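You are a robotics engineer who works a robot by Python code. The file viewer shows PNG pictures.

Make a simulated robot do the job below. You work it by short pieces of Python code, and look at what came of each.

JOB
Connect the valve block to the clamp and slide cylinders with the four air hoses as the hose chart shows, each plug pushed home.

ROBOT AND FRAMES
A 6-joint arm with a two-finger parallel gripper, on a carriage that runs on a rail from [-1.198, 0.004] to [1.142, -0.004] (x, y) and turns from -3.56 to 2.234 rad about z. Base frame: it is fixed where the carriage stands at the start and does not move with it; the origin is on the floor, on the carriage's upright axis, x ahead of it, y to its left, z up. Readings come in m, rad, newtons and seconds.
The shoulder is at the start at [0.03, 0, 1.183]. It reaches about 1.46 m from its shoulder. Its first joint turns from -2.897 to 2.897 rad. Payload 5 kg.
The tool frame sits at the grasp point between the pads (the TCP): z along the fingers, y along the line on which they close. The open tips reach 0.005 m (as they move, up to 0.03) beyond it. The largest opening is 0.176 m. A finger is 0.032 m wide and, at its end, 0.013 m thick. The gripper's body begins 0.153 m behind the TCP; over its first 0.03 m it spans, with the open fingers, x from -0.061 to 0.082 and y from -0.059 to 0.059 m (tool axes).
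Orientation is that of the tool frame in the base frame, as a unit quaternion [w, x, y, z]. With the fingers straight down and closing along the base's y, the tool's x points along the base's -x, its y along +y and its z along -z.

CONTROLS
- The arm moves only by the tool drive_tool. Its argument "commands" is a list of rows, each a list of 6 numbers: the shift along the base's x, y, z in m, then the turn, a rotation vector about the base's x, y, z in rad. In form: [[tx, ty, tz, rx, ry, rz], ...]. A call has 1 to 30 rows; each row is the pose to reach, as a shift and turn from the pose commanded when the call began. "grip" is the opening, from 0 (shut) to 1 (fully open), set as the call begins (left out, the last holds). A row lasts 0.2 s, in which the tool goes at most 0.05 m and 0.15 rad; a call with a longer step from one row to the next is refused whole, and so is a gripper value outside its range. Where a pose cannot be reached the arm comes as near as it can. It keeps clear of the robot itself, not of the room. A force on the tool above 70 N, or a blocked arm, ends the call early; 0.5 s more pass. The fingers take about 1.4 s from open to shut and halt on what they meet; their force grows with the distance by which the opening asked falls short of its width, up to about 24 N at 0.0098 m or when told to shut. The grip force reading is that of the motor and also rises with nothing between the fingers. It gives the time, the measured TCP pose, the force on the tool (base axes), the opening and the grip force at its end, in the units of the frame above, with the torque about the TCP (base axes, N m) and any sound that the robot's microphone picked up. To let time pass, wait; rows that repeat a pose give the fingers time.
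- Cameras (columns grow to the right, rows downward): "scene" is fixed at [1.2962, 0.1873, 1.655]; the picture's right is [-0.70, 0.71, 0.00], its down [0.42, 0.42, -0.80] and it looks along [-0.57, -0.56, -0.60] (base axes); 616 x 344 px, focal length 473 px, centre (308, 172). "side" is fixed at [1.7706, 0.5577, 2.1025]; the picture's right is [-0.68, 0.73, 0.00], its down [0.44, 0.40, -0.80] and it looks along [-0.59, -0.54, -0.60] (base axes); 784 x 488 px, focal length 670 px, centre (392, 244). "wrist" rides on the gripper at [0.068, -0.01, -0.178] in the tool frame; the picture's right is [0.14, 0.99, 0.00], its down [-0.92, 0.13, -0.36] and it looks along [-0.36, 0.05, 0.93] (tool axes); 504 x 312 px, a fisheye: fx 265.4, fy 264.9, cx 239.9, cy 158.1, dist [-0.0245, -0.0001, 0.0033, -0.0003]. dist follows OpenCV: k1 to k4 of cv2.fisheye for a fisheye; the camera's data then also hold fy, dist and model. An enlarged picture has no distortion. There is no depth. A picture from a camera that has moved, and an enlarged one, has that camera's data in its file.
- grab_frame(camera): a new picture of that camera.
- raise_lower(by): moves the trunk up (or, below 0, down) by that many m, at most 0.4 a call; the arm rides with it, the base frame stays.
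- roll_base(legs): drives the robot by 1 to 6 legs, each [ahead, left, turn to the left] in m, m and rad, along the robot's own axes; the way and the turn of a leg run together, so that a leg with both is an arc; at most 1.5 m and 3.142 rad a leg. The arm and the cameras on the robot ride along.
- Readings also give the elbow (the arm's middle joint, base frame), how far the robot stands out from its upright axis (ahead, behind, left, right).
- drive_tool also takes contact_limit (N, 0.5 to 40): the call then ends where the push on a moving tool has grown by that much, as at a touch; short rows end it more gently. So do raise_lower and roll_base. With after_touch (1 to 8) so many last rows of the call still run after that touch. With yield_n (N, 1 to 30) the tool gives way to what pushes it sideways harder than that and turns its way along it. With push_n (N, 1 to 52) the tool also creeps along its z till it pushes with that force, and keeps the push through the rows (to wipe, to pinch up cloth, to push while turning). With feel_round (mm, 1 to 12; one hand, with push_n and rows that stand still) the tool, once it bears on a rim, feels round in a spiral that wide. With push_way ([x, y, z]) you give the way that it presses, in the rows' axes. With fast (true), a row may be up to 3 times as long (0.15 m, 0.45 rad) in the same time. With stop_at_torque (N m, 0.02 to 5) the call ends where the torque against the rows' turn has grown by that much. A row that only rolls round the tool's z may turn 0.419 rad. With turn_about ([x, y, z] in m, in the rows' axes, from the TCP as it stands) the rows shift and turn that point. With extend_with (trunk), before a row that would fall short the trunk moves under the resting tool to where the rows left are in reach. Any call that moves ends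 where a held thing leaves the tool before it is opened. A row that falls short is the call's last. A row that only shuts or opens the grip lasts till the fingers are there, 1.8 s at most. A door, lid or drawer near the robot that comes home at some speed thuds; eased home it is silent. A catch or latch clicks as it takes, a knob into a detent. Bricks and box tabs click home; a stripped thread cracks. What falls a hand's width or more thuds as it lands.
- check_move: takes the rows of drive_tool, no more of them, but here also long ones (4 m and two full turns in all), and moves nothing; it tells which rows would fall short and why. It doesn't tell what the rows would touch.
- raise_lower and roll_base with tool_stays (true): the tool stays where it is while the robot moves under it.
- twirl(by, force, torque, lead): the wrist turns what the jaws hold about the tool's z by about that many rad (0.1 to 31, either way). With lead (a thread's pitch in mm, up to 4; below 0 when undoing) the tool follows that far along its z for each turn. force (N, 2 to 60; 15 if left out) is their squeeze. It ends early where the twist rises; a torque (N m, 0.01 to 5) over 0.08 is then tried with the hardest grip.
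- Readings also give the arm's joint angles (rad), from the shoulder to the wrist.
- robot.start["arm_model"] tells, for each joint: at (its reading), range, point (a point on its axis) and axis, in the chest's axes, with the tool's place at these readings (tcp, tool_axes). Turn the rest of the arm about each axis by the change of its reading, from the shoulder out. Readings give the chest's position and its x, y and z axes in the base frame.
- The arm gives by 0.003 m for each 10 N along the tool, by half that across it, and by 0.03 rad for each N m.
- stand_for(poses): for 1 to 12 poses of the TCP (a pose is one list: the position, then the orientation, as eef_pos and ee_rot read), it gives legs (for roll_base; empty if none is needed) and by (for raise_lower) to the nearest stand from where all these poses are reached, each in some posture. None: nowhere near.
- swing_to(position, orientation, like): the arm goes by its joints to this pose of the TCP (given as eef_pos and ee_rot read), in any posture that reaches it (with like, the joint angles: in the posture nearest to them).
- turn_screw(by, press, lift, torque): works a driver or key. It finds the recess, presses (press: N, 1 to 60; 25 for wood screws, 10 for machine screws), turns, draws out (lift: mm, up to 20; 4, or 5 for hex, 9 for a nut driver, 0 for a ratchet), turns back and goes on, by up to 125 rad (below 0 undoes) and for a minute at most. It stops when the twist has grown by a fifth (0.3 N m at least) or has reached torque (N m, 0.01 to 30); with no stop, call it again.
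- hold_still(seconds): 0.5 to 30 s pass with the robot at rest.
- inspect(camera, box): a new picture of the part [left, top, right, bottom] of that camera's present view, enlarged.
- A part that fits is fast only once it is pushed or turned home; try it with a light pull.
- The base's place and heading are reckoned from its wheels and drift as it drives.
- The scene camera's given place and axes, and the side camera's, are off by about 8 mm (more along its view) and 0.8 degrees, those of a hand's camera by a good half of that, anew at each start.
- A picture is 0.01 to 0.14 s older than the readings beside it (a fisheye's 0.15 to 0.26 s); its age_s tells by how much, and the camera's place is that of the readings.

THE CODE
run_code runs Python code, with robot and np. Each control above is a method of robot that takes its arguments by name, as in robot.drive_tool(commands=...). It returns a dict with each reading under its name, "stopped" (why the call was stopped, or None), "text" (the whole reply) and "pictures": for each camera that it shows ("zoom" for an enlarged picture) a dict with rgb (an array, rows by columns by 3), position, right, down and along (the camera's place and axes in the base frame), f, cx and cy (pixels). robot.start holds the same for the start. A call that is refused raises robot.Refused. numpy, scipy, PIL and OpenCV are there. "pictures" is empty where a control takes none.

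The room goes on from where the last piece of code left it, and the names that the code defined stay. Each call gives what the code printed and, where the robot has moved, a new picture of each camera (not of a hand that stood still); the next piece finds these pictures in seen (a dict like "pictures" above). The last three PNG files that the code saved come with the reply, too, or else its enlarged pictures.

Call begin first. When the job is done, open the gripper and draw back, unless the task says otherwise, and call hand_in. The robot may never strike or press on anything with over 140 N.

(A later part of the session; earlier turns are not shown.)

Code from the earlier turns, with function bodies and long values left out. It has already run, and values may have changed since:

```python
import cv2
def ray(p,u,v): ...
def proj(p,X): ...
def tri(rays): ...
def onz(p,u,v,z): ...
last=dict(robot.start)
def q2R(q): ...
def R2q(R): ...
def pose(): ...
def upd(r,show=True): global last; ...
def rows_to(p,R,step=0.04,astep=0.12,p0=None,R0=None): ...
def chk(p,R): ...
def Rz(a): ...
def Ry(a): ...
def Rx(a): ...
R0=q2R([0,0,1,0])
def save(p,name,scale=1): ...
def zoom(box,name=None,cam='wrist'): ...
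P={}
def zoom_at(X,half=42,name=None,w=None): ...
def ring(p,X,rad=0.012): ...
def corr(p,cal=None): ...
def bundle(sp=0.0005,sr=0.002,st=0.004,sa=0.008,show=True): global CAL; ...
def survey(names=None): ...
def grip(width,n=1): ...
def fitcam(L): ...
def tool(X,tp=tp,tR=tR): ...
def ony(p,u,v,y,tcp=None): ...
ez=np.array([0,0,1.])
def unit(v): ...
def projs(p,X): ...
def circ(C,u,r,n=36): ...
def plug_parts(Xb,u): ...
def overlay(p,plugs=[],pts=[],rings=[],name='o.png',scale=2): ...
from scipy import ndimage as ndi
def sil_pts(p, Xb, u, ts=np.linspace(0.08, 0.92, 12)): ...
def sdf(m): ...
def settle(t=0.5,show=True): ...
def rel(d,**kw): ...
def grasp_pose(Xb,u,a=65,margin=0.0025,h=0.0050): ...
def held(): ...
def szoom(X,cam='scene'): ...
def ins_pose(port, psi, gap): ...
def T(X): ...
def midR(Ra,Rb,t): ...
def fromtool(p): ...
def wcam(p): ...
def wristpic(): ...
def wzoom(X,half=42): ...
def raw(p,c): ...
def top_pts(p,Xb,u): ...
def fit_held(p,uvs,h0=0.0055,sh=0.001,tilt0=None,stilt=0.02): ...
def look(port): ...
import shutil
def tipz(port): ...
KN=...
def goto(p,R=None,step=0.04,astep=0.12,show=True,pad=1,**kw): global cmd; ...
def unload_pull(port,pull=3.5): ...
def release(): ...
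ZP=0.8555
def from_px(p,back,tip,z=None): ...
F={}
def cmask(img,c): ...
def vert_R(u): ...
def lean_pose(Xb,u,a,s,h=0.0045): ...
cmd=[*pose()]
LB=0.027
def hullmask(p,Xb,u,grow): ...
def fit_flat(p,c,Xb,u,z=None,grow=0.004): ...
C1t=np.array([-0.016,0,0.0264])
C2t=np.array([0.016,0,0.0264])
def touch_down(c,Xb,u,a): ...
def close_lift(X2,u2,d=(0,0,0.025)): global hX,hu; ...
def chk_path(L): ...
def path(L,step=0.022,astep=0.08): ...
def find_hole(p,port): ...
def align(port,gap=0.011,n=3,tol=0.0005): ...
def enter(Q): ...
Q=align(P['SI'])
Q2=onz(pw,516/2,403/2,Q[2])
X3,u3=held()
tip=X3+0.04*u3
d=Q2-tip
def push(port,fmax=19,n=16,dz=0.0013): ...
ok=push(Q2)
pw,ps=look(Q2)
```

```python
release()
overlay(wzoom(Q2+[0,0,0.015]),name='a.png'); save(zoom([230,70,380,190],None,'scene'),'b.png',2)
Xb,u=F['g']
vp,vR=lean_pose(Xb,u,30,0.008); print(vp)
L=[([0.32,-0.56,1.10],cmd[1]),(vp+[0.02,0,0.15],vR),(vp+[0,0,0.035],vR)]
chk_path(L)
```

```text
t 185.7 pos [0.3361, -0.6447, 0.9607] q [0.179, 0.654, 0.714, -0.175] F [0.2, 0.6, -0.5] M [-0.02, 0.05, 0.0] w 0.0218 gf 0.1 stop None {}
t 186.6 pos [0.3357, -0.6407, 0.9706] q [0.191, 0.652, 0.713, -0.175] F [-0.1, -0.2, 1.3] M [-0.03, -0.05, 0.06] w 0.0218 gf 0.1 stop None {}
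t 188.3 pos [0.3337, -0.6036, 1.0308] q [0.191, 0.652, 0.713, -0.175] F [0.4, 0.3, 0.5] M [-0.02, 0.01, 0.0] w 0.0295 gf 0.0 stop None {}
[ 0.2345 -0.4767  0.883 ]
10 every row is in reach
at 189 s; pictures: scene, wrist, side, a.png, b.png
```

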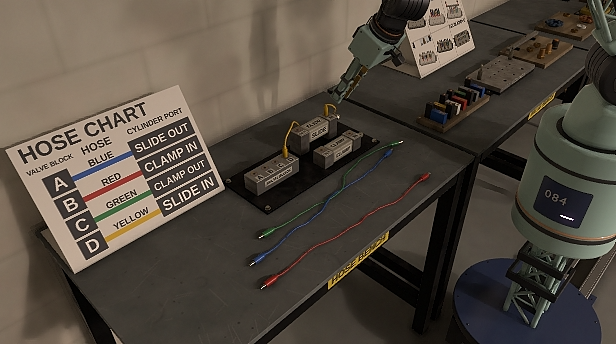

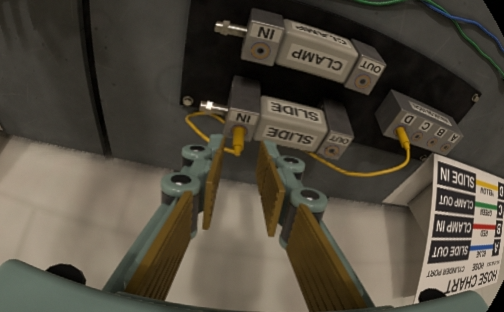

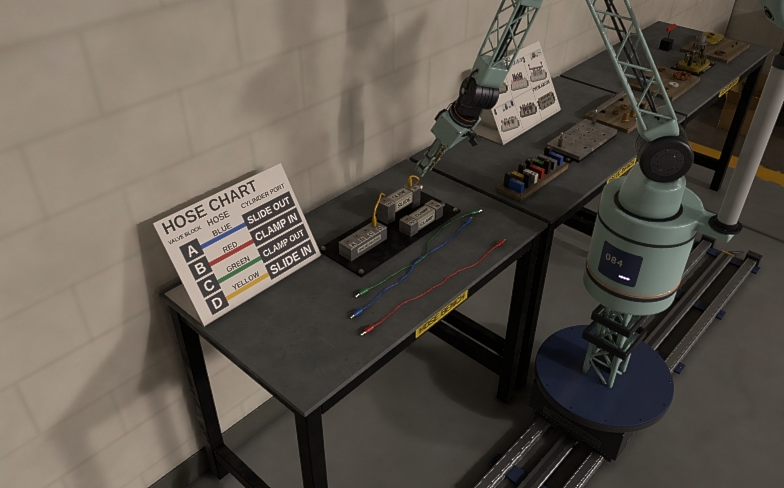

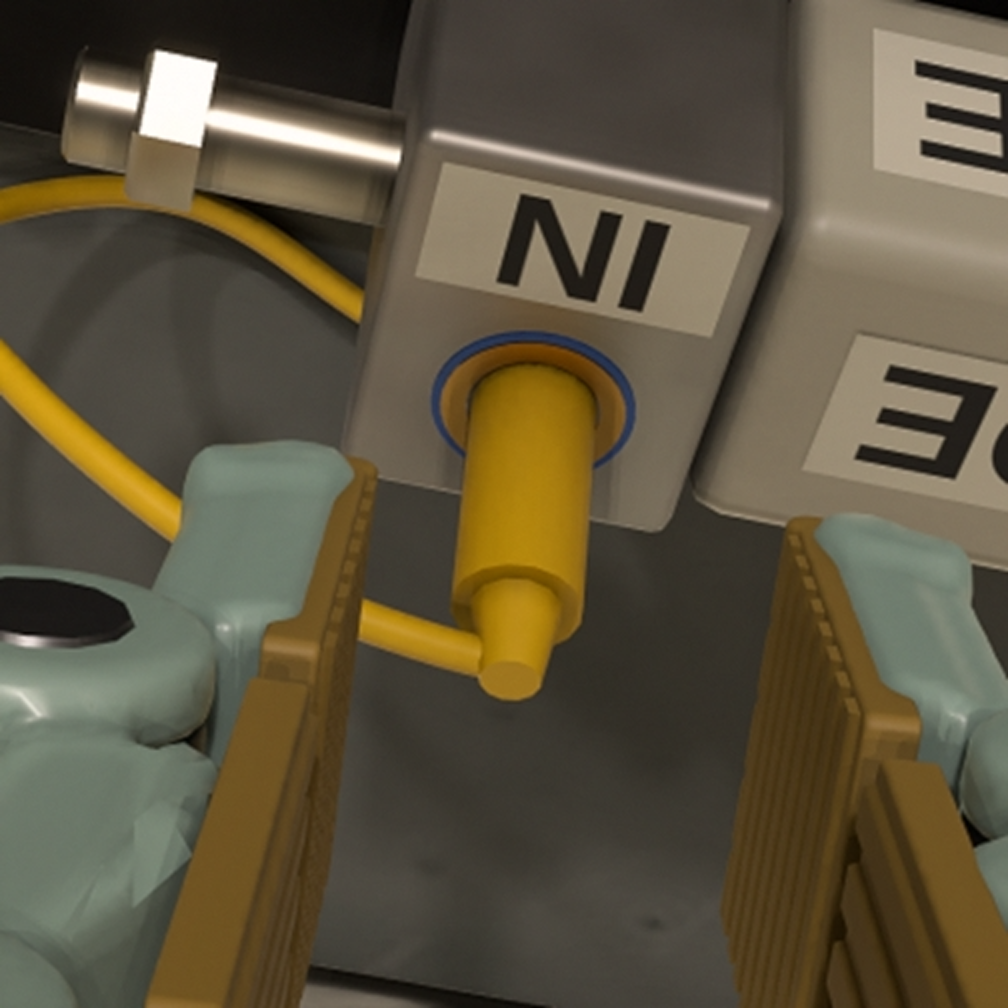

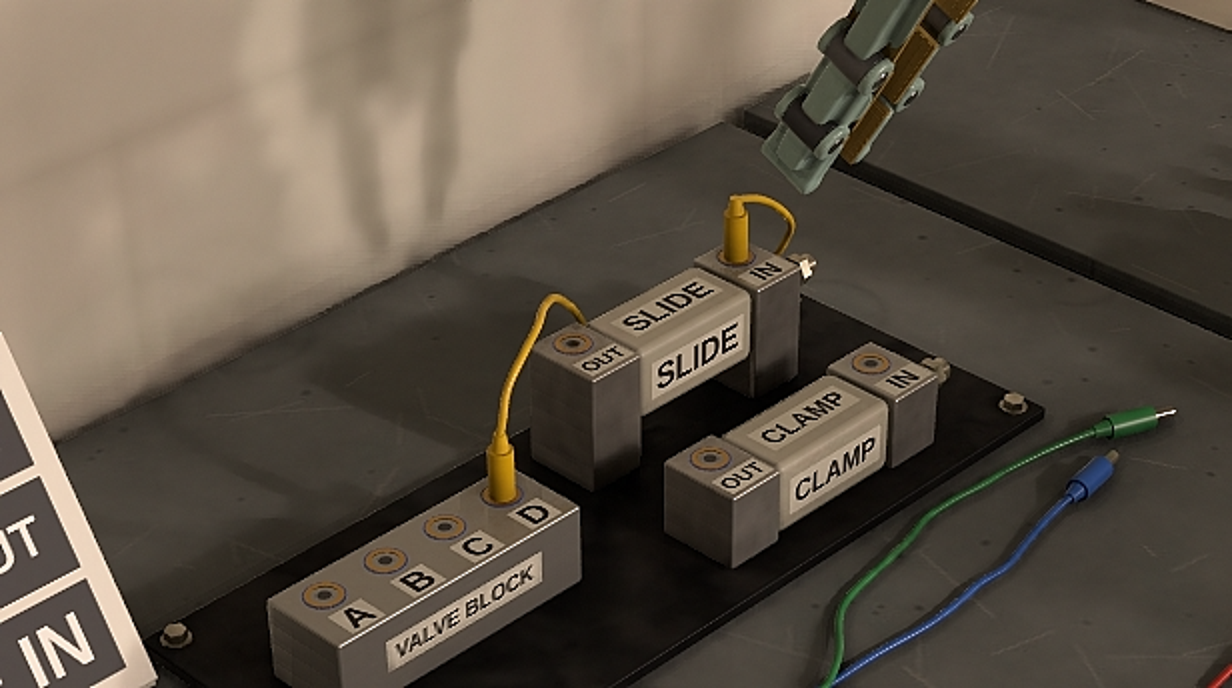

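```python
path(L,step=0.035,astep=0.11)
p=wzoom(Xb+0.014*u,60); Xb,u=fit_flat(p,'g',Xb,u); overlay(p,[(Xb,u)])
```

```text
t 189.9 pos [0.3205, -0.5614, 1.102] q [0.192, 0.651, 0.713, -0.176] F [0.3, -0.8, -0.8] M [0.12, 0.04, -0.06] w 0.0295 gf 0.1 stop None {}
t 193.3 pos [0.2542, -0.4769, 1.0329] q [-0.256, 0.193, 0.946, 0.054] F [-0.2, 0.3, 0.1] M [-0.02, -0.05, 0.0] w 0.0295 gf 0.0 stop None {}
t 194.7 pos [0.2343, -0.4775, 0.9192] q [-0.255, 0.194, 0.946, 0.055] F [1.1, 0.9, 0.6] M [-0.07, 0.0, 0.05] w 0.0295 gf 0.1 stop None {}
t 195.2 pos [0.2342, -0.4776, 0.9192] q [-0.254, 0.193, 0.946, 0.053] F [0.6, 0.9, 0.1] M [-0.02, -0.01, 0.01] w 0.0295 gf 0.1 stop None {}
fit [ 0.2419 -0.4811] 157.8 res mean/rms px -0.54 0.4
at 195 s; pictures: scene, wrist, side, o.png
```

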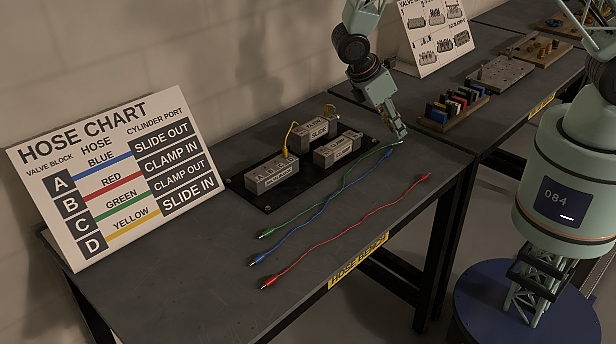

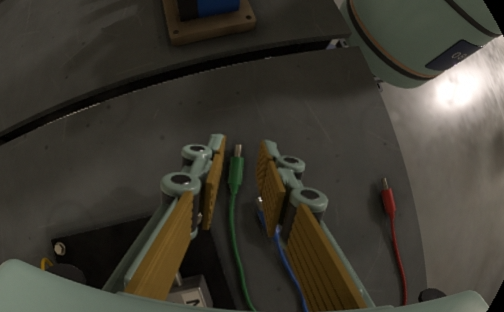

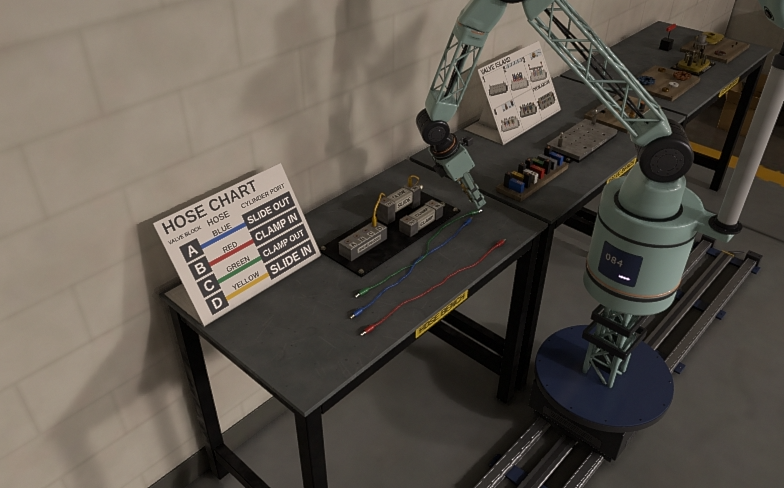

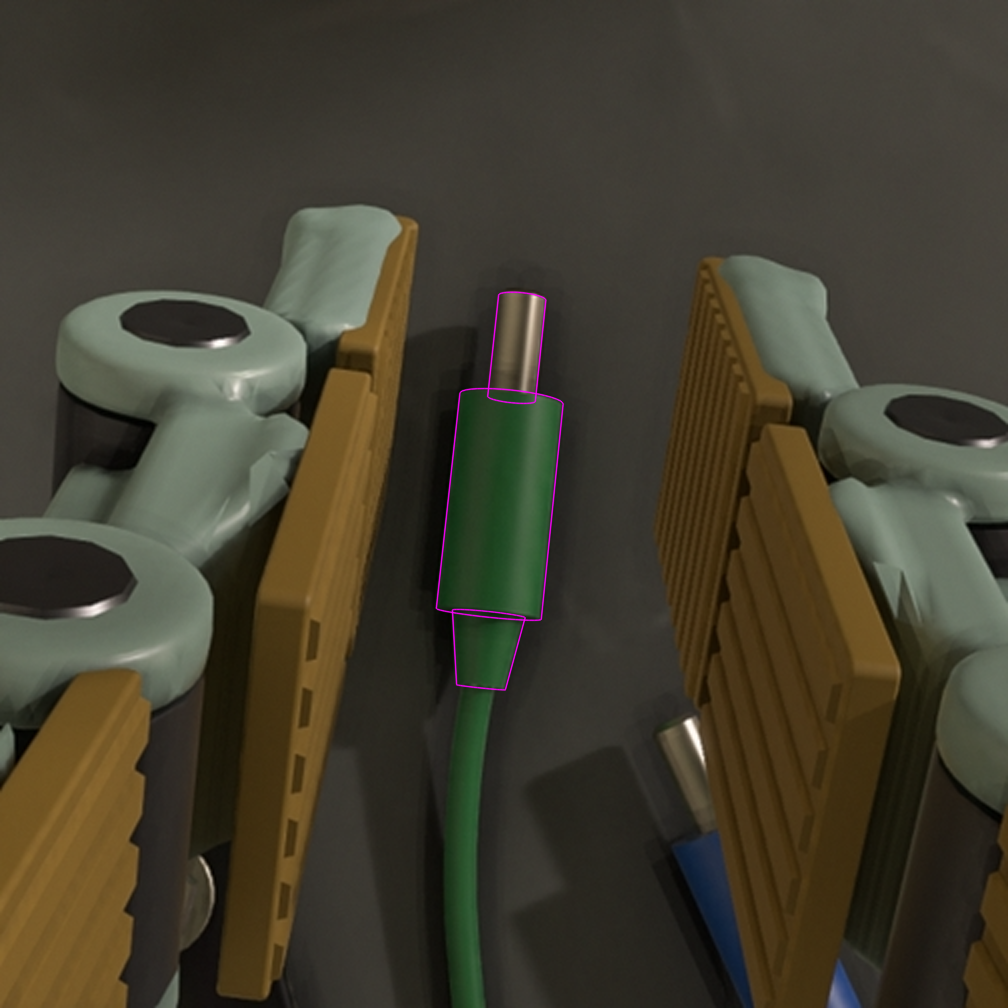

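```python
vp,vR=lean_pose(Xb,u,30,0.008)
goto(vp+[0,0,0.005],vR,step=0.008,grip=0.021/0.176,contact_limit=6); settle(0.5)
r=goto(vp+[0,0,-0.005],step=0.0008,contact_limit=3.5,pad=0); settle(0.5)
tp,tR=pose(); print('C1',tp+tR@C1t)
grip(0); settle(0.5); zg=pose()[0][2]
ok=0.011<last['width']<0.015
if ok:
    r=rel([0.003,0,0.02],step=0.005); ok=last['width']>0.011 and not r['stopped']
if ok:
    vp2,vR2=lean_pose([0.25,-0.38,ZP],[-1,0.15,0],30,0.008); vp2[2]=zg
    ok=path([([0.26,-0.475,0.99],vR),([0.265,-0.36,0.99],vR2),(vp2+[0,0.01,0.03],vR2)],step=0.016)
    ok=ok and last['width']>0.011
if ok:
    goto(vp2+[0,0,0.005],step=0.008)
    goto(vp2+[0,0,0.0],step=0.001,contact_limit=3); settle()
    grip(0.028); settle(0.5)
    rel([0.01,0,0.06],step=0.012); settle()
save(zoom([240,120,440,300],None,'scene'),'a.png',2)
```

```text
t 197.0 pos [0.2354, -0.4789, 0.8889] q [-0.256, 0.184, 0.947, 0.052] F [-0.5, -1.1, -0.3] M [0.01, 0.0, 0.0] w 0.021 gf 0.1 stop None {}
t 197.6 pos [0.2353, -0.4789, 0.8891] q [-0.256, 0.184, 0.947, 0.052] F [0.0, 0.3, 0.1] M [0.03, 0.01, 0.03] w 0.021 gf 0.0 stop None {}
t 200.2 pos [0.2349, -0.4779, 0.8825] q [-0.256, 0.184, 0.947, 0.052] F [-0.1, 0.5, 0.7] M [0.04, -0.01, 0.02] w 0.021 gf 0.0 stop stopped in row 11: the force on the tool changed by as much as was asked; the commanded pose now lies on the row's line, as far along as the tool got {}
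  >> ["stopped in row 11: the force on the tool changed by as much as was asked; the commanded pose now lies on the row's line, as far along as the tool got"]
t 200.8 pos [0.2348, -0.4779, 0.8825] q [-0.256, 0.184, 0.947, 0.052] F [-0.1, -0.4, 1.0] M [-0.01, 0.01, 0.03] w 0.021 gf 0.0 stop None {}
C1 [ 0.2353 -0.478   0.8516]
t 201.5 pos [0.2348, -0.4779, 0.8825] q [-0.256, 0.184, 0.947, 0.052] F [0.4, -0.9, -0.1] M [0.01, 0.01, 0.02] w 0.0127 gf 23.5 stop None {}
t 202.0 pos [0.2348, -0.478, 0.8825] q [-0.256, 0.184, 0.947, 0.052] F [0.1, 0.3, 0.0] M [-0.02, -0.02, -0.06] w 0.0127 gf 23.8 stop None {}
t 203.4 pos [0.2381, -0.4783, 0.9016] q [-0.256, 0.184, 0.948, 0.051] F [0.6, 0.5, -0.2] M [0.04, -0.01, 0.0] w 0.0127 gf 23.3 stop None {}
t 205.1 pos [0.2611, -0.4764, 0.9891] q [-0.253, 0.184, 0.948, 0.05] F [-0.6, 0.4, -0.3] M [0.08, -0.01, 0.02] w 0.0127 gf 24.1 stop None {}
t 207.2 pos [0.2649, -0.3601, 0.9891] q [-0.259, 0.072, 0.963, 0.019] F [0.2, -0.1, -0.7] M [0.02, 0.0, -0.02] w 0.0127 gf 23.7 stop None {}
t 208.9 pos [0.2424, -0.3691, 0.9128] q [-0.259, 0.071, 0.963, 0.019] F [0.0, 0.9, 0.3] M [-0.04, 0.01, 0.0] w 0.0127 gf 23.6 stop None {}
t 209.4 pos [0.2425, -0.369, 0.9125] q [-0.258, 0.072, 0.963, 0.019] F [-0.2, -0.7, 0.5] M [-0.01, 0.04, 0.01] w 0.0127 gf 23.7 stop None {}
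t 210.6 pos [0.2403, -0.3786, 0.8875] q [-0.256, 0.073, 0.964, 0.017] F [-0.6, -0.3, 0.8] M [0.01, -0.02, 0.03] w 0.0127 gf 23.5 stop None {}
t 212.1 pos [0.2432, -0.3788, 0.8831] q [-0.257, 0.073, 0.963, 0.017] F [0.5, -0.1, -0.3] M [0.0, 0.05, -0.03] w 0.0127 gf 23.8 stop None {}
t 212.6 pos [0.2432, -0.3788, 0.8832] q [-0.256, 0.073, 0.964, 0.018] F [-0.1, 1.3, -0.5] M [0.01, -0.03, -0.01] w 0.0127 gf 23.4 stop None {}
t 213.2 pos [0.2433, -0.3788, 0.8836] q [-0.256, 0.073, 0.964, 0.018] F [0.2, 0.4, 0.7] M [0.06, 0.0, 0.03] w 0.0277 gf 0.1 stop None {}
t 213.8 pos [0.2433, -0.3788, 0.8836] q [-0.256, 0.073, 0.964, 0.018] F [1.0, 0.5, 1.1] M [0.02, 0.0, -0.01] w 0.0277 gf 0.1 stop None {}
t 215.4 pos [0.2534, -0.3804, 0.9426] q [-0.256, 0.073, 0.964, 0.018] F [0.3, -0.1, -0.9] M [-0.01, 0.0, 0.0] w 0.0278 gf 0.1 stop None {}
t 215.9 pos [0.2532, -0.3803, 0.9426] q [-0.257, 0.074, 0.963, 0.019] F [0.0, -0.3, -0.3] M [0.0, 0.04, 0.0] w 0.0278 gf 0.0 stop None {}
at 216 s; pictures: scene, wrist, side, a.png
```

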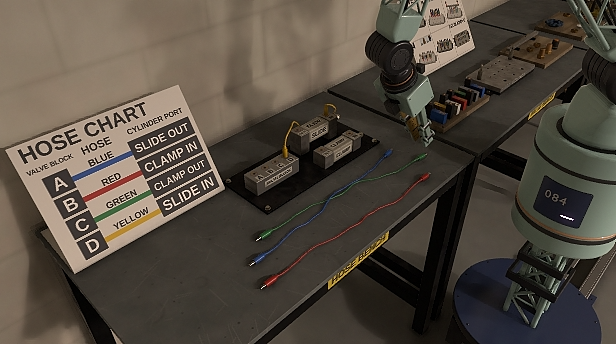

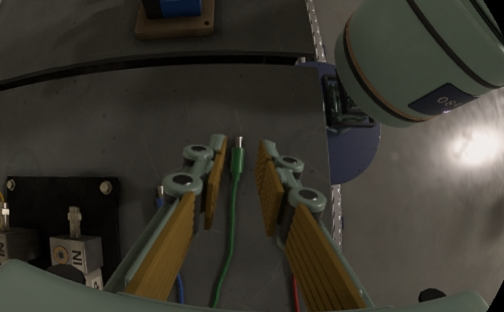

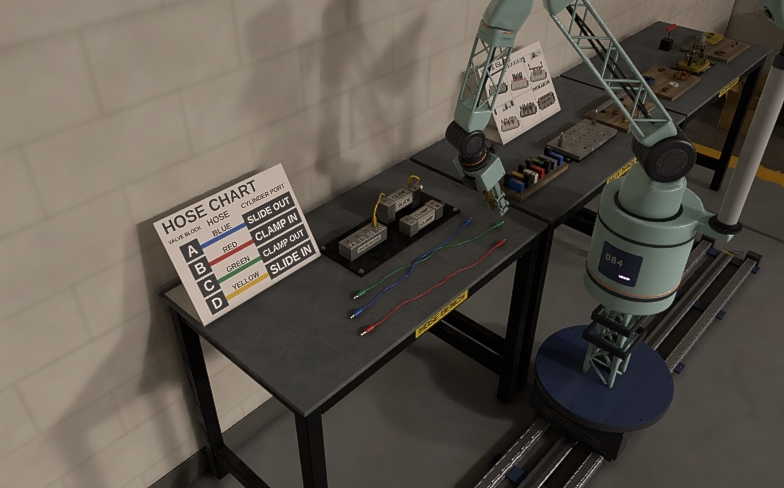

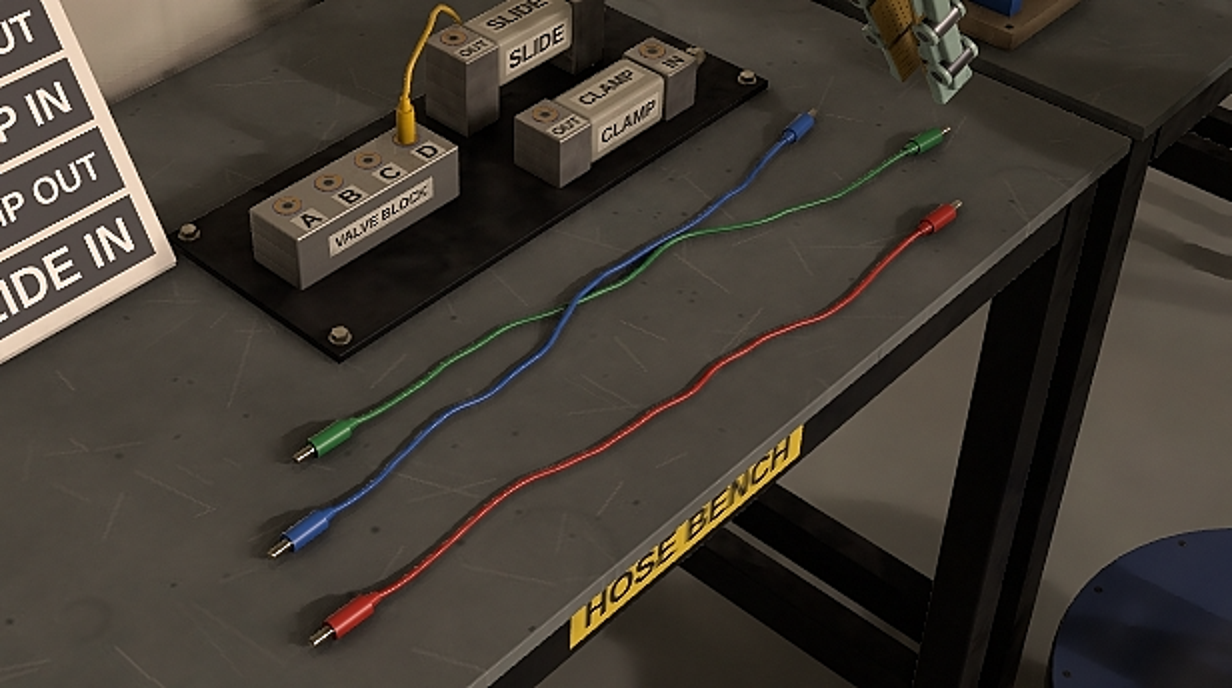

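```python
A_=62
Xb=np.array([0.824,-0.4175,ZP]); u=unit([1,0.055,0])
gp,gR=grasp_pose(Xb,u,a=A_)
L=[([0.36,-0.40,1.10],Ry(10)@R0),([0.58,-0.42,1.12],Rz(-90)@R0),([0.72,-0.42,1.08],Ry(-25)@Rz(-177)@R0),(gp+[-0.01,0,0.10],gR),(gp+[0,0,0.03],gR)]
chk_path(L)
```

```text
23 every row is in reach
at 216 s; pictures: scene, wrist, side
```

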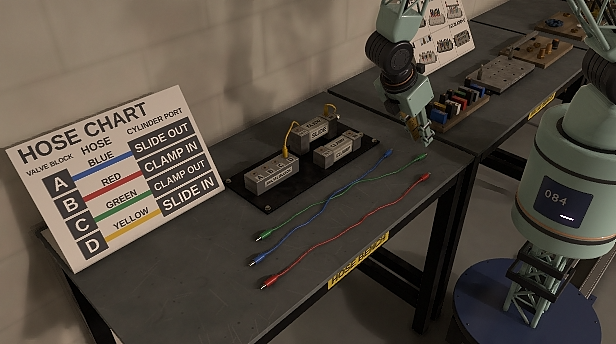

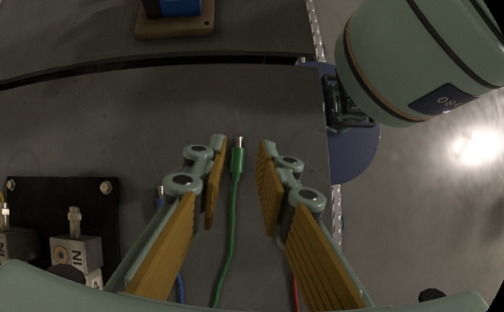

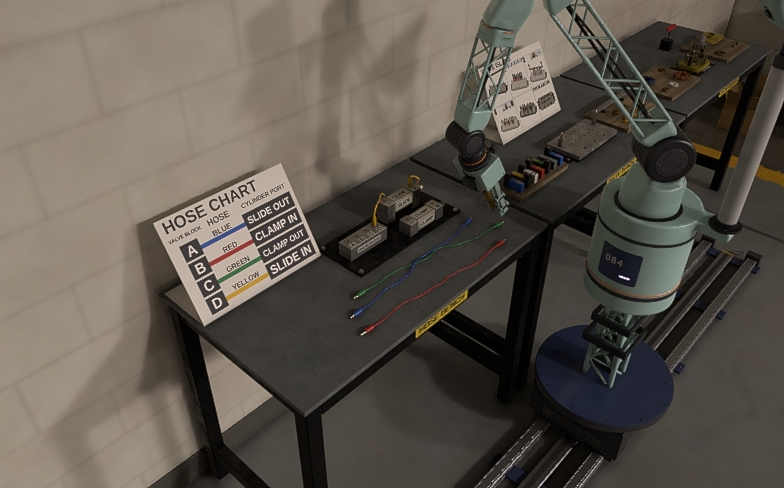

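```python
def touch_down(c,Xb,u,a):
    gp,gR=grasp_pose(Xb,u,a=a)
    goto(gp+[0,0,0.016],gR,step=0.01,show=False,grip=0.021/0.176); settle(1.0,False)
    p=wzoom(Xb+0.014*u); Xb,u=fit_flat(p,c,Xb,u,grow=0.003); overlay(p,[(Xb,u)],name='a.png')
    gp,gR=grasp_pose(Xb,u,a=a); e=pose()[0]-cmd[0]; e[2]=0
    goto(gp-e+[0,0,0.005],gR,step=0.005,show=False,contact_limit=6)
    r=rel([0,0,-0.009],step=0.0008,contact_limit=3.5,pad=0,show=False)
    settle(0.5,False); tp,tR=pose(); zc=(tp+tR@C1t)[2]
    print('touch',bool(r['stopped']),'C1 z',zc,'F',last['mean force'],'w',last['width'])
    p=wzoom(Xb+0.014*u); X2,u2=fit_flat(p,c,Xb,u,z=min(zc,0.852)+0.0058,grow=0.003); overlay(p,[(X2,u2)])
    hx,hu_=tR.T@(X2-tp),tR.T@u2
    print('in tool',hx,hu_,'margin',(hx-C2t)@hu_+LB)
    return X2,u2
if path(L,step=0.04,astep=0.12):
    print(last['joint angles'])
    p=wzoom(Xb+0.014*u); Xb,u=fit_flat(p,'b',Xb,u,grow=0.008)
    X2,u2=touch_down('b',Xb,u,A_)
```

```text
t 217.4 pos [0.3617, -0.4, 1.1003] q [-0.09, -0.001, 0.996, -0.002] F [-1.1, -0.2, -0.5] M [0.09, 0.05, 0.0] w 0.0276 gf 0.0 stop None {}
t 220.6 pos [0.5809, -0.4204, 1.1195] q [0.0, 0.706, 0.708, -0.002] F [-0.3, 0.8, -0.5] M [-0.03, 0.02, 0.02] w 0.0276 gf 0.0 stop None {}
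t 224.0 pos [0.7199, -0.4213, 1.0801] q [0.006, 0.976, 0.027, 0.215] F [-0.3, 0.1, 0.3] M [-0.02, 0.0, -0.02] w 0.0276 gf 0.1 stop None {}
t 225.9 pos [0.8067, -0.4176, 0.978] q [-0.014, 0.858, 0.024, 0.512] F [-0.8, -0.1, 1.7] M [0.01, 0.04, -0.03] w 0.0276 gf 0.0 stop None {}
t 226.8 pos [0.8164, -0.4171, 0.9081] q [-0.015, 0.856, 0.024, 0.516] F [-0.3, -0.4, 0.9] M [-0.03, -0.01, -0.06] w 0.0276 gf 0.1 stop None {}
t 227.3 pos [0.8168, -0.4169, 0.9079] q [-0.015, 0.858, 0.024, 0.514] F [-0.2, 0.0, -0.7] M [0.03, -0.02, -0.02] w 0.0279 gf 0.1 stop None {}
[0.719, 0.955, 0.0, 2.066, 2.316, 0.995, 0.099]
fit [ 0.8258 -0.4168] 1.6 res mean/rms px -0.53 0.38
fit [ 0.826  -0.4169] 1.7 res mean/rms px -0.19 0.41
touch True C1 z 0.8513104241808179 F [0.3, 0.4, 0.84] w 0.0209
fit [ 0.824  -0.4175] 1.8 res mean/rms px 4.56 4.15
in tool [-0.0164  0.0002  0.0134] [ 0.4733 -0.0052  0.8809] margin 0.00015644322857814863
at 233 s; pictures: scene, wrist, side, a.png, o.png
```

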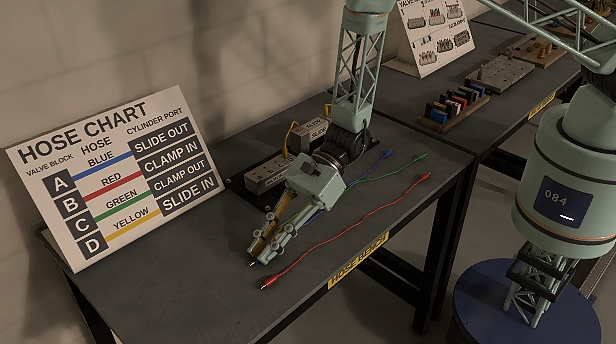

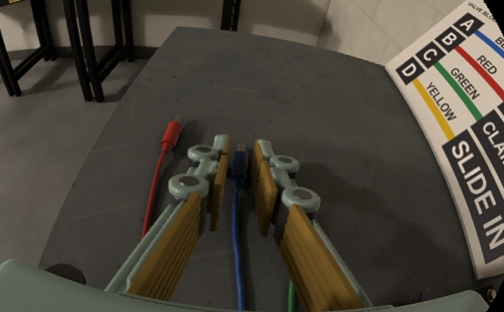

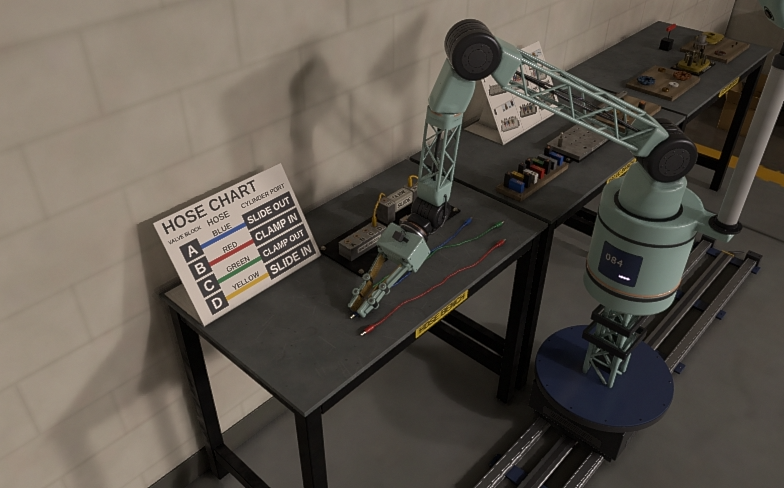

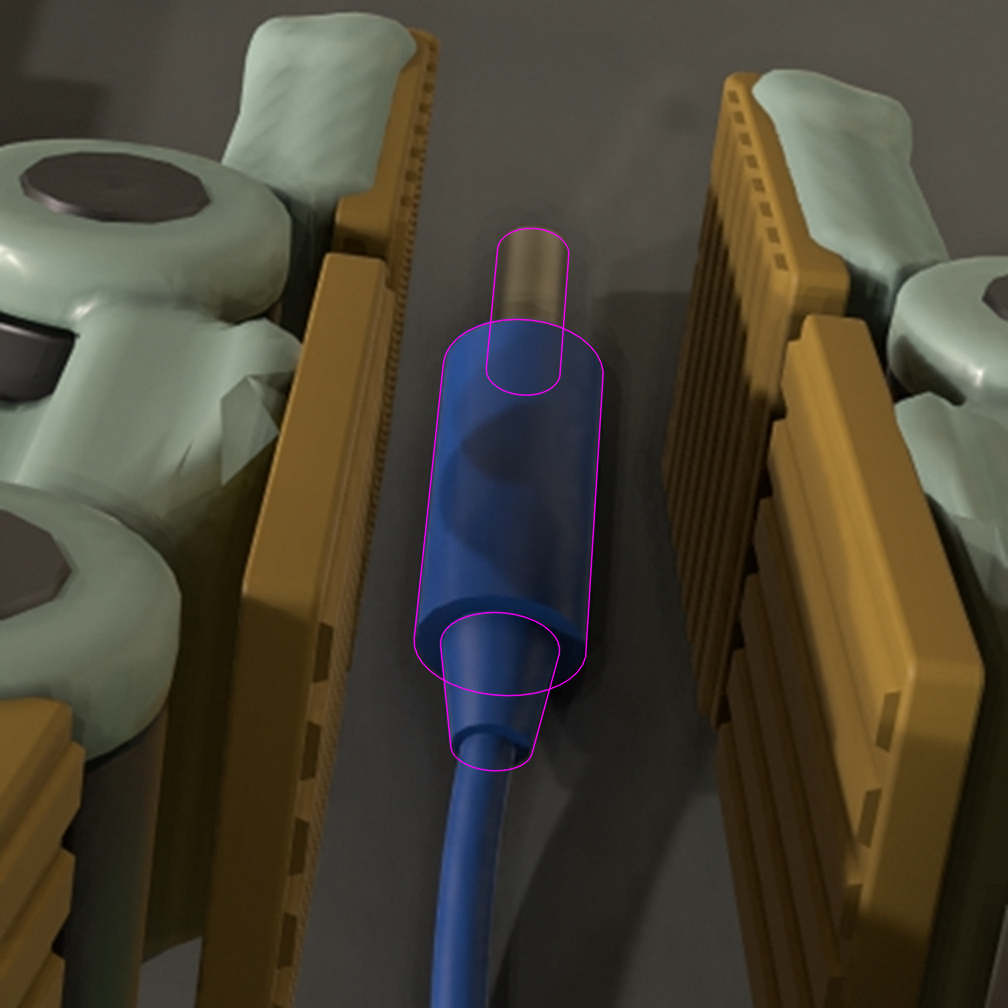

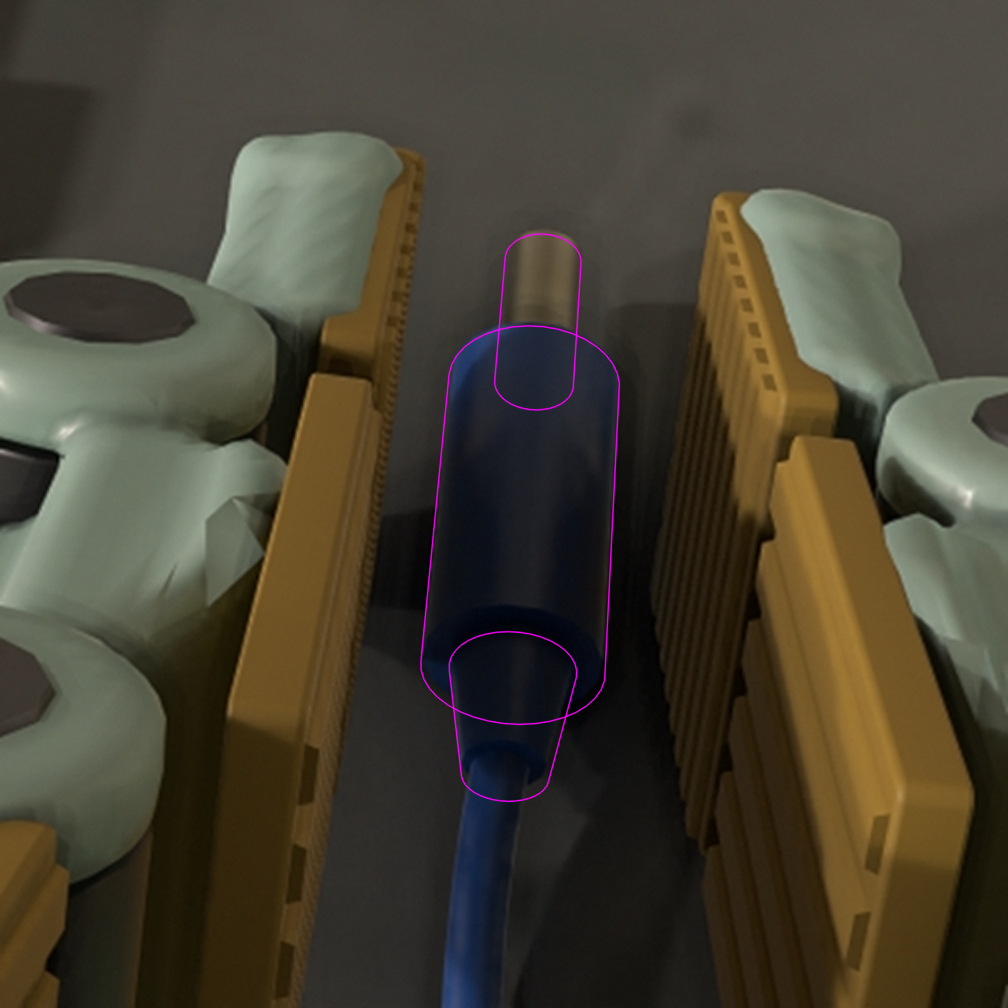

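```python
tp,tR=pose(); hx=tR.T@(X2+0.0004*u2-tp)+0.0017*(tR.T@u2)
rel(-0.0017*u2,step=0.001); settle(); print(last['mean force'])
tp,tR=pose(); X2=tp+tR@hx
pw=close_lift(X2,u2,(-0.004,0,0.025))
```

```text
t 234.2 pos [0.8179, -0.417, 0.8782] q [-0.007, 0.858, 0.011, 0.513] F [0.7, -0.2, -1.0] M [0.0, -0.01, 0.01] w 0.0209 gf 0.1 stop None {}
t 234.7 pos [0.818, -0.417, 0.8781] q [-0.008, 0.858, 0.012, 0.513] F [0.3, 0.2, -0.6] M [0.0, -0.04, -0.01] w 0.0209 gf 0.1 stop None {}
[0.31, 0.23, 0.26]
t 235.4 pos [0.818, -0.4169, 0.8781] q [-0.008, 0.858, 0.012, 0.513] F [-0.1, -1.0, 0.2] M [0.01, 0.0, 0.03] w 0.0129 gf 23.8 stop None {}
t 235.9 pos [0.818, -0.417, 0.8781] q [-0.008, 0.858, 0.012, 0.513] F [-0.6, -0.2, 0.3] M [0.01, 0.01, 0.03] w 0.0129 gf 23.6 stop None {}
t 237.4 pos [0.8129, -0.418, 0.9019] q [-0.007, 0.859, 0.011, 0.512] F [-0.4, 0.3, 0.0] M [-0.01, -0.05, -0.02] w 0.0129 gf 23.6 stop None {}
t 237.9 pos [0.813, -0.4181, 0.9016] q [-0.007, 0.858, 0.011, 0.513] F [0.2, 0.3, -0.3] M [0.0, -0.05, -0.02] w 0.0129 gf 23.7 stop None {}
at 238 s; pictures: scene, wrist, side, b.png
```

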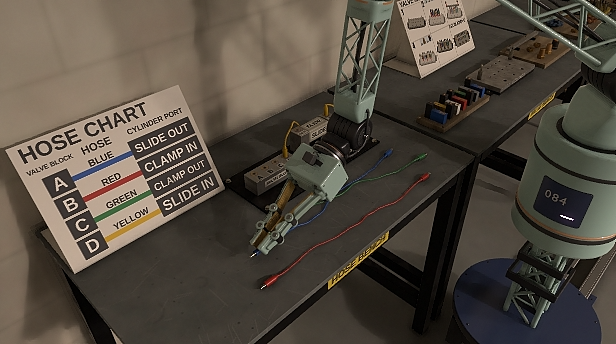

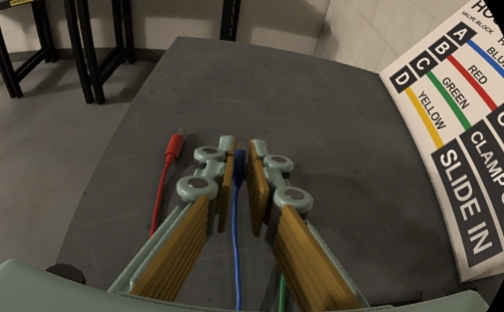

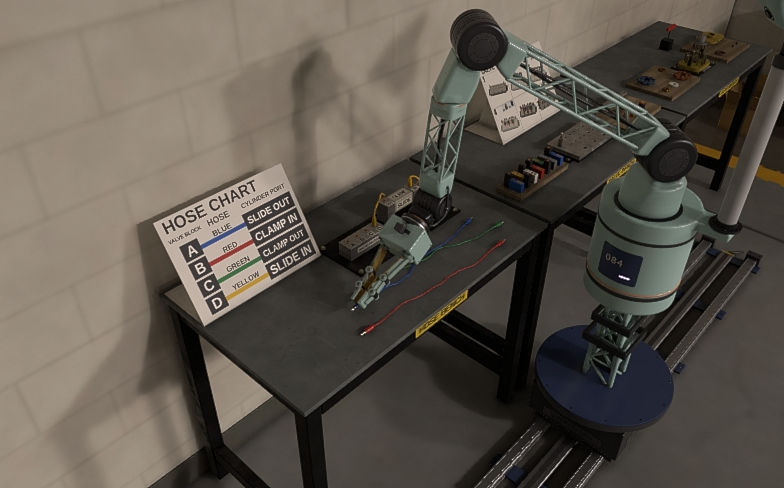

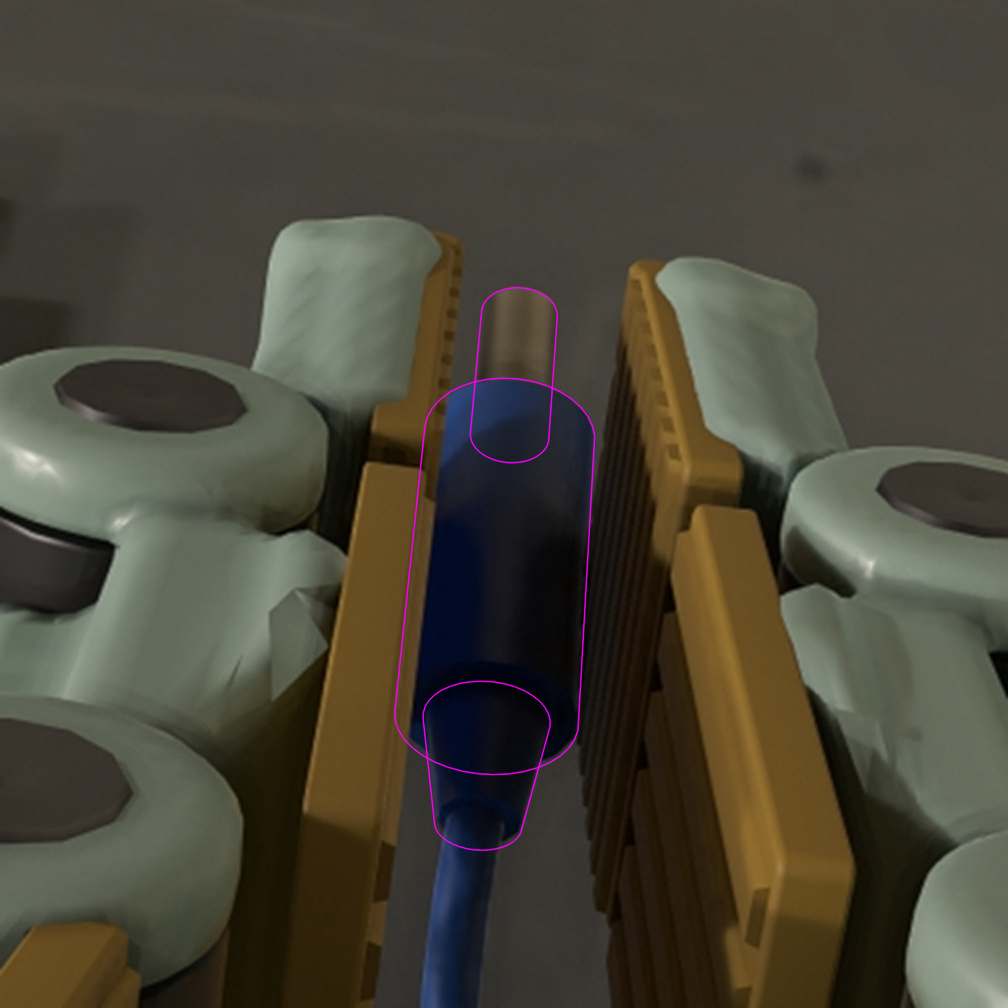

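```python
def find_hole(p,port,half=False,rng=0.005):
    g=cv2.GaussianBlur(cv2.cvtColor(p['rgb'],cv2.COLOR_RGB2GRAY).astype(np.float32),(0,0),0.8)
    v=p['position']-port; a0=np.arctan2(v[1],v[0])
    t=a0+(np.radians(np.linspace(-85,85,30)) if half else np.linspace(0,2*np.pi,48,endpoint=False)); E=np.c_[np.cos(t),np.sin(t),0*t]
    def sc(dx,dy):
        C=np.array(port)+[dx,dy,0]
        def val(r):
            q=projs(p,C+r*E)-0.5; return ndi.map_coordinates(g,[q[:,1],q[:,0]],order=1,mode='nearest')
        return np.mean(np.sqrt(np.clip(val(0.00375)-val(0.0032),0,200)))
    best=max((sc(x,y),x,y) for x in np.arange(-rng,rng+1e-5,0.0003) for y in np.arange(-rng,rng+1e-5,0.0003))
    best=max((sc(best[1]+x,best[2]+y),best[1]+x,best[2]+y) for x in np.arange(-0.0004,0.00041,0.0001) for y in np.arange(-0.0004,0.00041,0.0001))
    return np.array(port)+[best[1],best[2],0],best[0]**2
def align(port,gap=0.011,n=3,tol=0.0005,half=False,name='a.png'):
    Q=np.array(port)
    for i in range(n+1):
        X3,u3=held(); tip=X3+0.04*u3
        p=wzoom((tip+Q)/2); Q,s=find_hole(p,Q,half,0.003 if half else 0.005); d=Q+[0,0,gap]-tip
        print('hole',Q,'score',round(s,1),'err mm',np.round(d*1000,1))
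        overlay(p,[(X3,u3)],rings=[Q],name=name)
        if s<8: return None
        if (np.linalg.norm(d[:2])<tol and abs(d[2])<0.002) or i==n: return Q
        if abs(d[2])<0.002: d[2]=0
        rel(d,step=0.005,show=False); settle(0.5,False)
ip,iR=ins_pose(P['A'],22,0.035)
L=[([0.77,-0.45,0.99],midR(cmd[1],iR,0.35)),(ip+[0,0.02,0.025],iR),(ip,iR)]
chk_path(L)
if path(L) and last['width']>0.011:
    Q=align(P['A'])
    if Q is not None: Q=align(Q,gap=0.0035,half=True,tol=0.0004,name='b.png')
```

```text
9 every row is in reach
t 240.0 pos [0.7707, -0.45, 0.9898] q [0.014, 0.961, 0.082, 0.264] F [0.5, 0.7, -0.3] M [-0.03, -0.03, -0.02] w 0.0129 gf 24.0 stop None {}
t 243.4 pos [0.6926, -0.592, 1.0101] q [0.047, 0.953, 0.186, -0.236] F [0.2, 0.2, 0.5] M [0.0, -0.02, -0.06] w 0.0129 gf 24.2 stop None {}
t 244.3 pos [0.6913, -0.611, 0.9851] q [0.046, 0.953, 0.186, -0.236] F [0.0, 0.0, 0.1] M [-0.02, -0.02, 0.02] w 0.0129 gf 23.7 stop None {}
t 244.8 pos [0.6917, -0.6109, 0.9848] q [0.046, 0.952, 0.187, -0.236] F [-0.9, 0.1, -0.2] M [-0.04, -0.02, 0.02] w 0.0129 gf 24.2 stop None {}
hole [ 0.6712 -0.6205  0.9035] score 59.6 err mm [ -1.6  -1.9 -24. ]
hole [ 0.6719 -0.6193  0.9035] score 63.5 err mm [1.2 0.3 1.6]
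hole [ 0.6703 -0.6194  0.9035] score 61.8 err mm [-0.6  0.2  1.2]
hole [ 0.6704 -0.6193  0.9035] score 61.3 err mm [-0.5  0.3  1.3]
hole [ 0.6704 -0.6194  0.9035] score 69.8 err mm [-0.5  0.2 -6.2]
hole [ 0.6712 -0.6205  0.9035] score 70.2 err mm [ 0.6 -0.6  0. ]
hole [ 0.6713 -0.6204  0.9035] score 67.8 err mm [ 0.6 -0.5  0.1]
hole [ 0.6704 -0.6201  0.9035] score 64.7 err mm [-2.1 -0.2 -1.8]
at 256 s; pictures: scene, wrist, side, a.png, b.png
```

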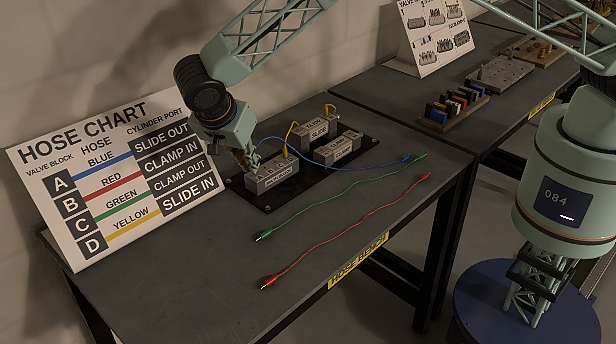

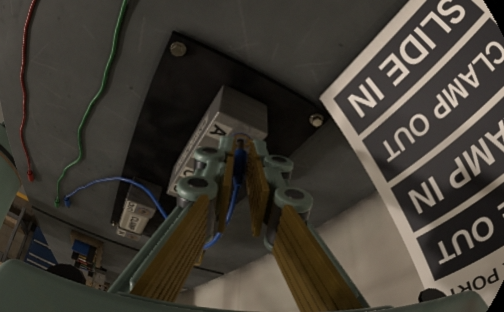

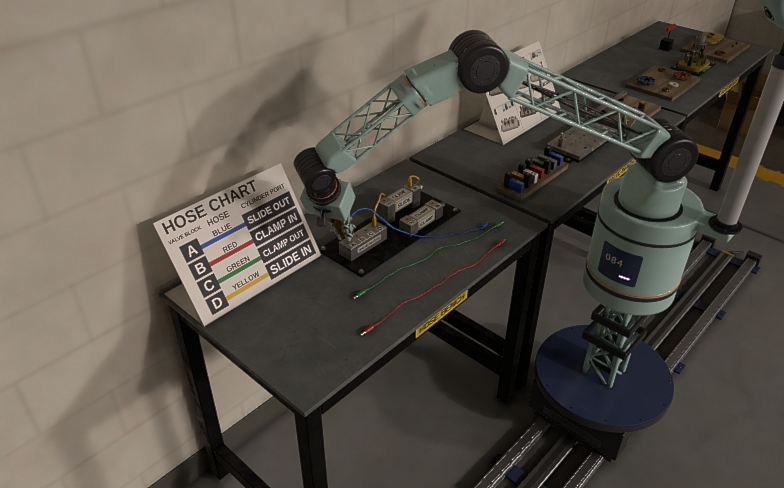

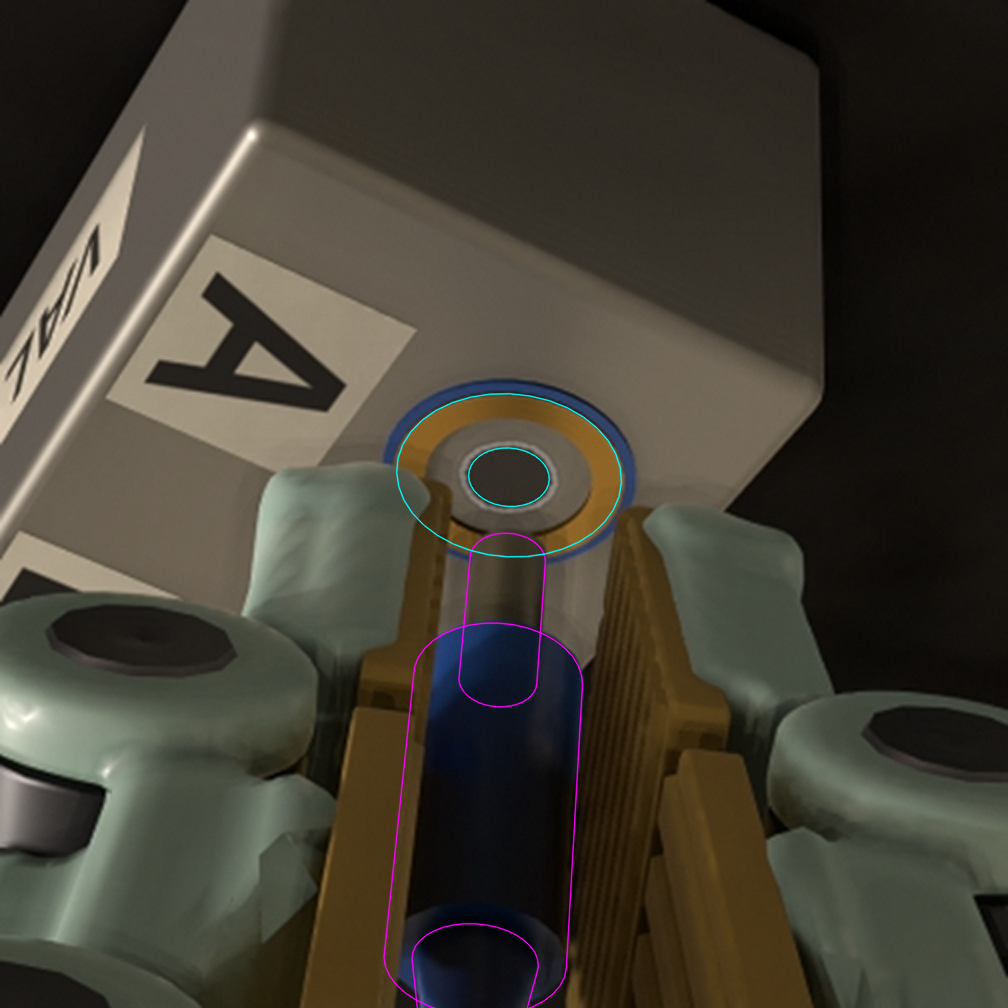

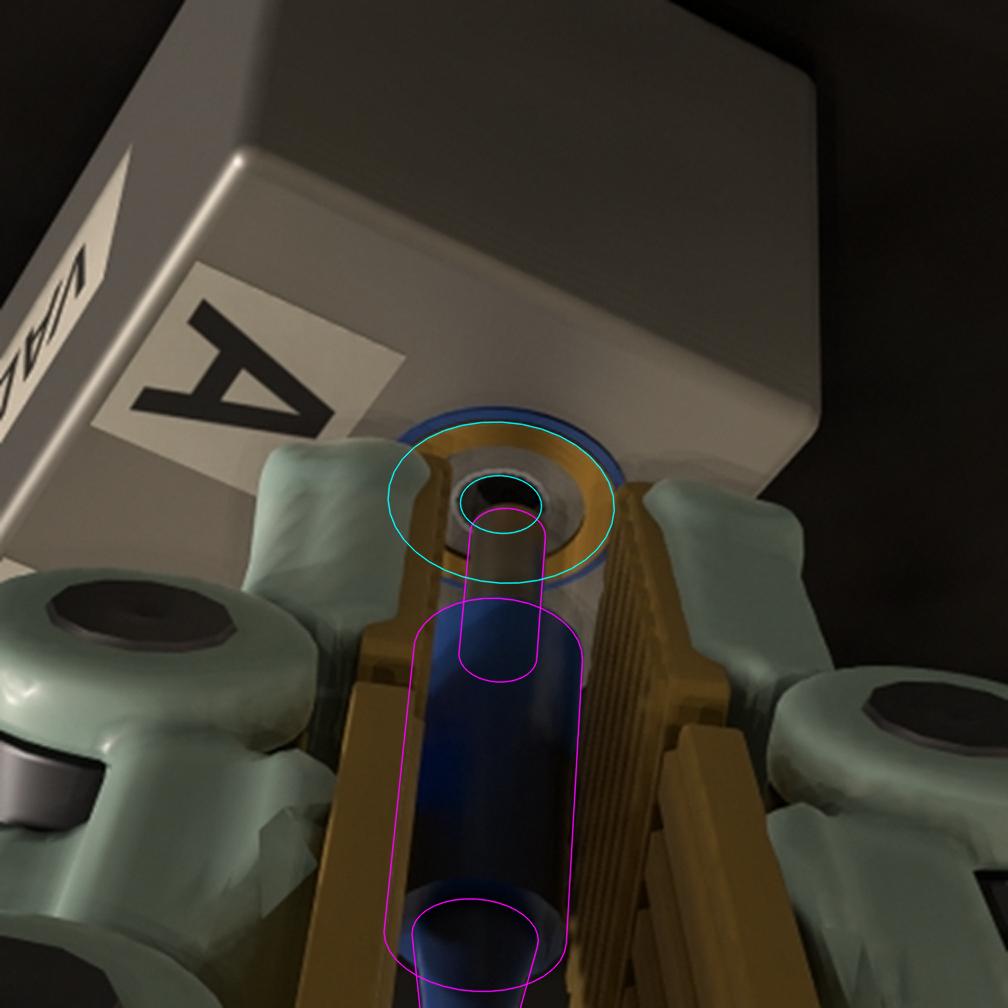

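```python
def enter_auto(Q,tries=4):
    for k in range(tries):
        dz=enter(Q)
        if dz<-3.5: return True
        X3,u3=held(); tip=X3+0.04*u3
        p=wzoom(tip); H,s=find_hole(p,np.array([Q[0],Q[1],tip[2]-0.0004]),True,0.003); d=H-tip
        overlay(p,[(X3,u3)],rings=[H],name='a.png'); print(' rim: score',round(s,1),'offset mm',np.round(d*1000,1))
        if s<8 or dz>3.5: return False
        rel([0,0,0.002],step=0.002,show=False,pad=0)
        rel([d[0],d[1],0],step=0.002,show=False); settle(0.5,False)
    return False
rel([-0.0008,-0.0003,0],step=0.002,show=False); settle(0.5,False)
ok=enter_auto(Q); print(ok)
pw,ps=look(Q)
```

```text
stopped True tip [ 0.7 -1.5  0.1] F [1.37, 1.56, 0.87] []
 rim: score 60.1 offset mm [ 0.5  0.8 -0.4]
stopped True tip [ 2.4 -0.5 -6.1] F [-0.06, -0.38, -0.59] []
True
tip-port [ 0.0024 -0.0005 -0.0061] axis [ 0.0042  0.0044 -1.    ]
at 265 s; pictures: scene, wrist, side, a.png, b.png, c.png
```

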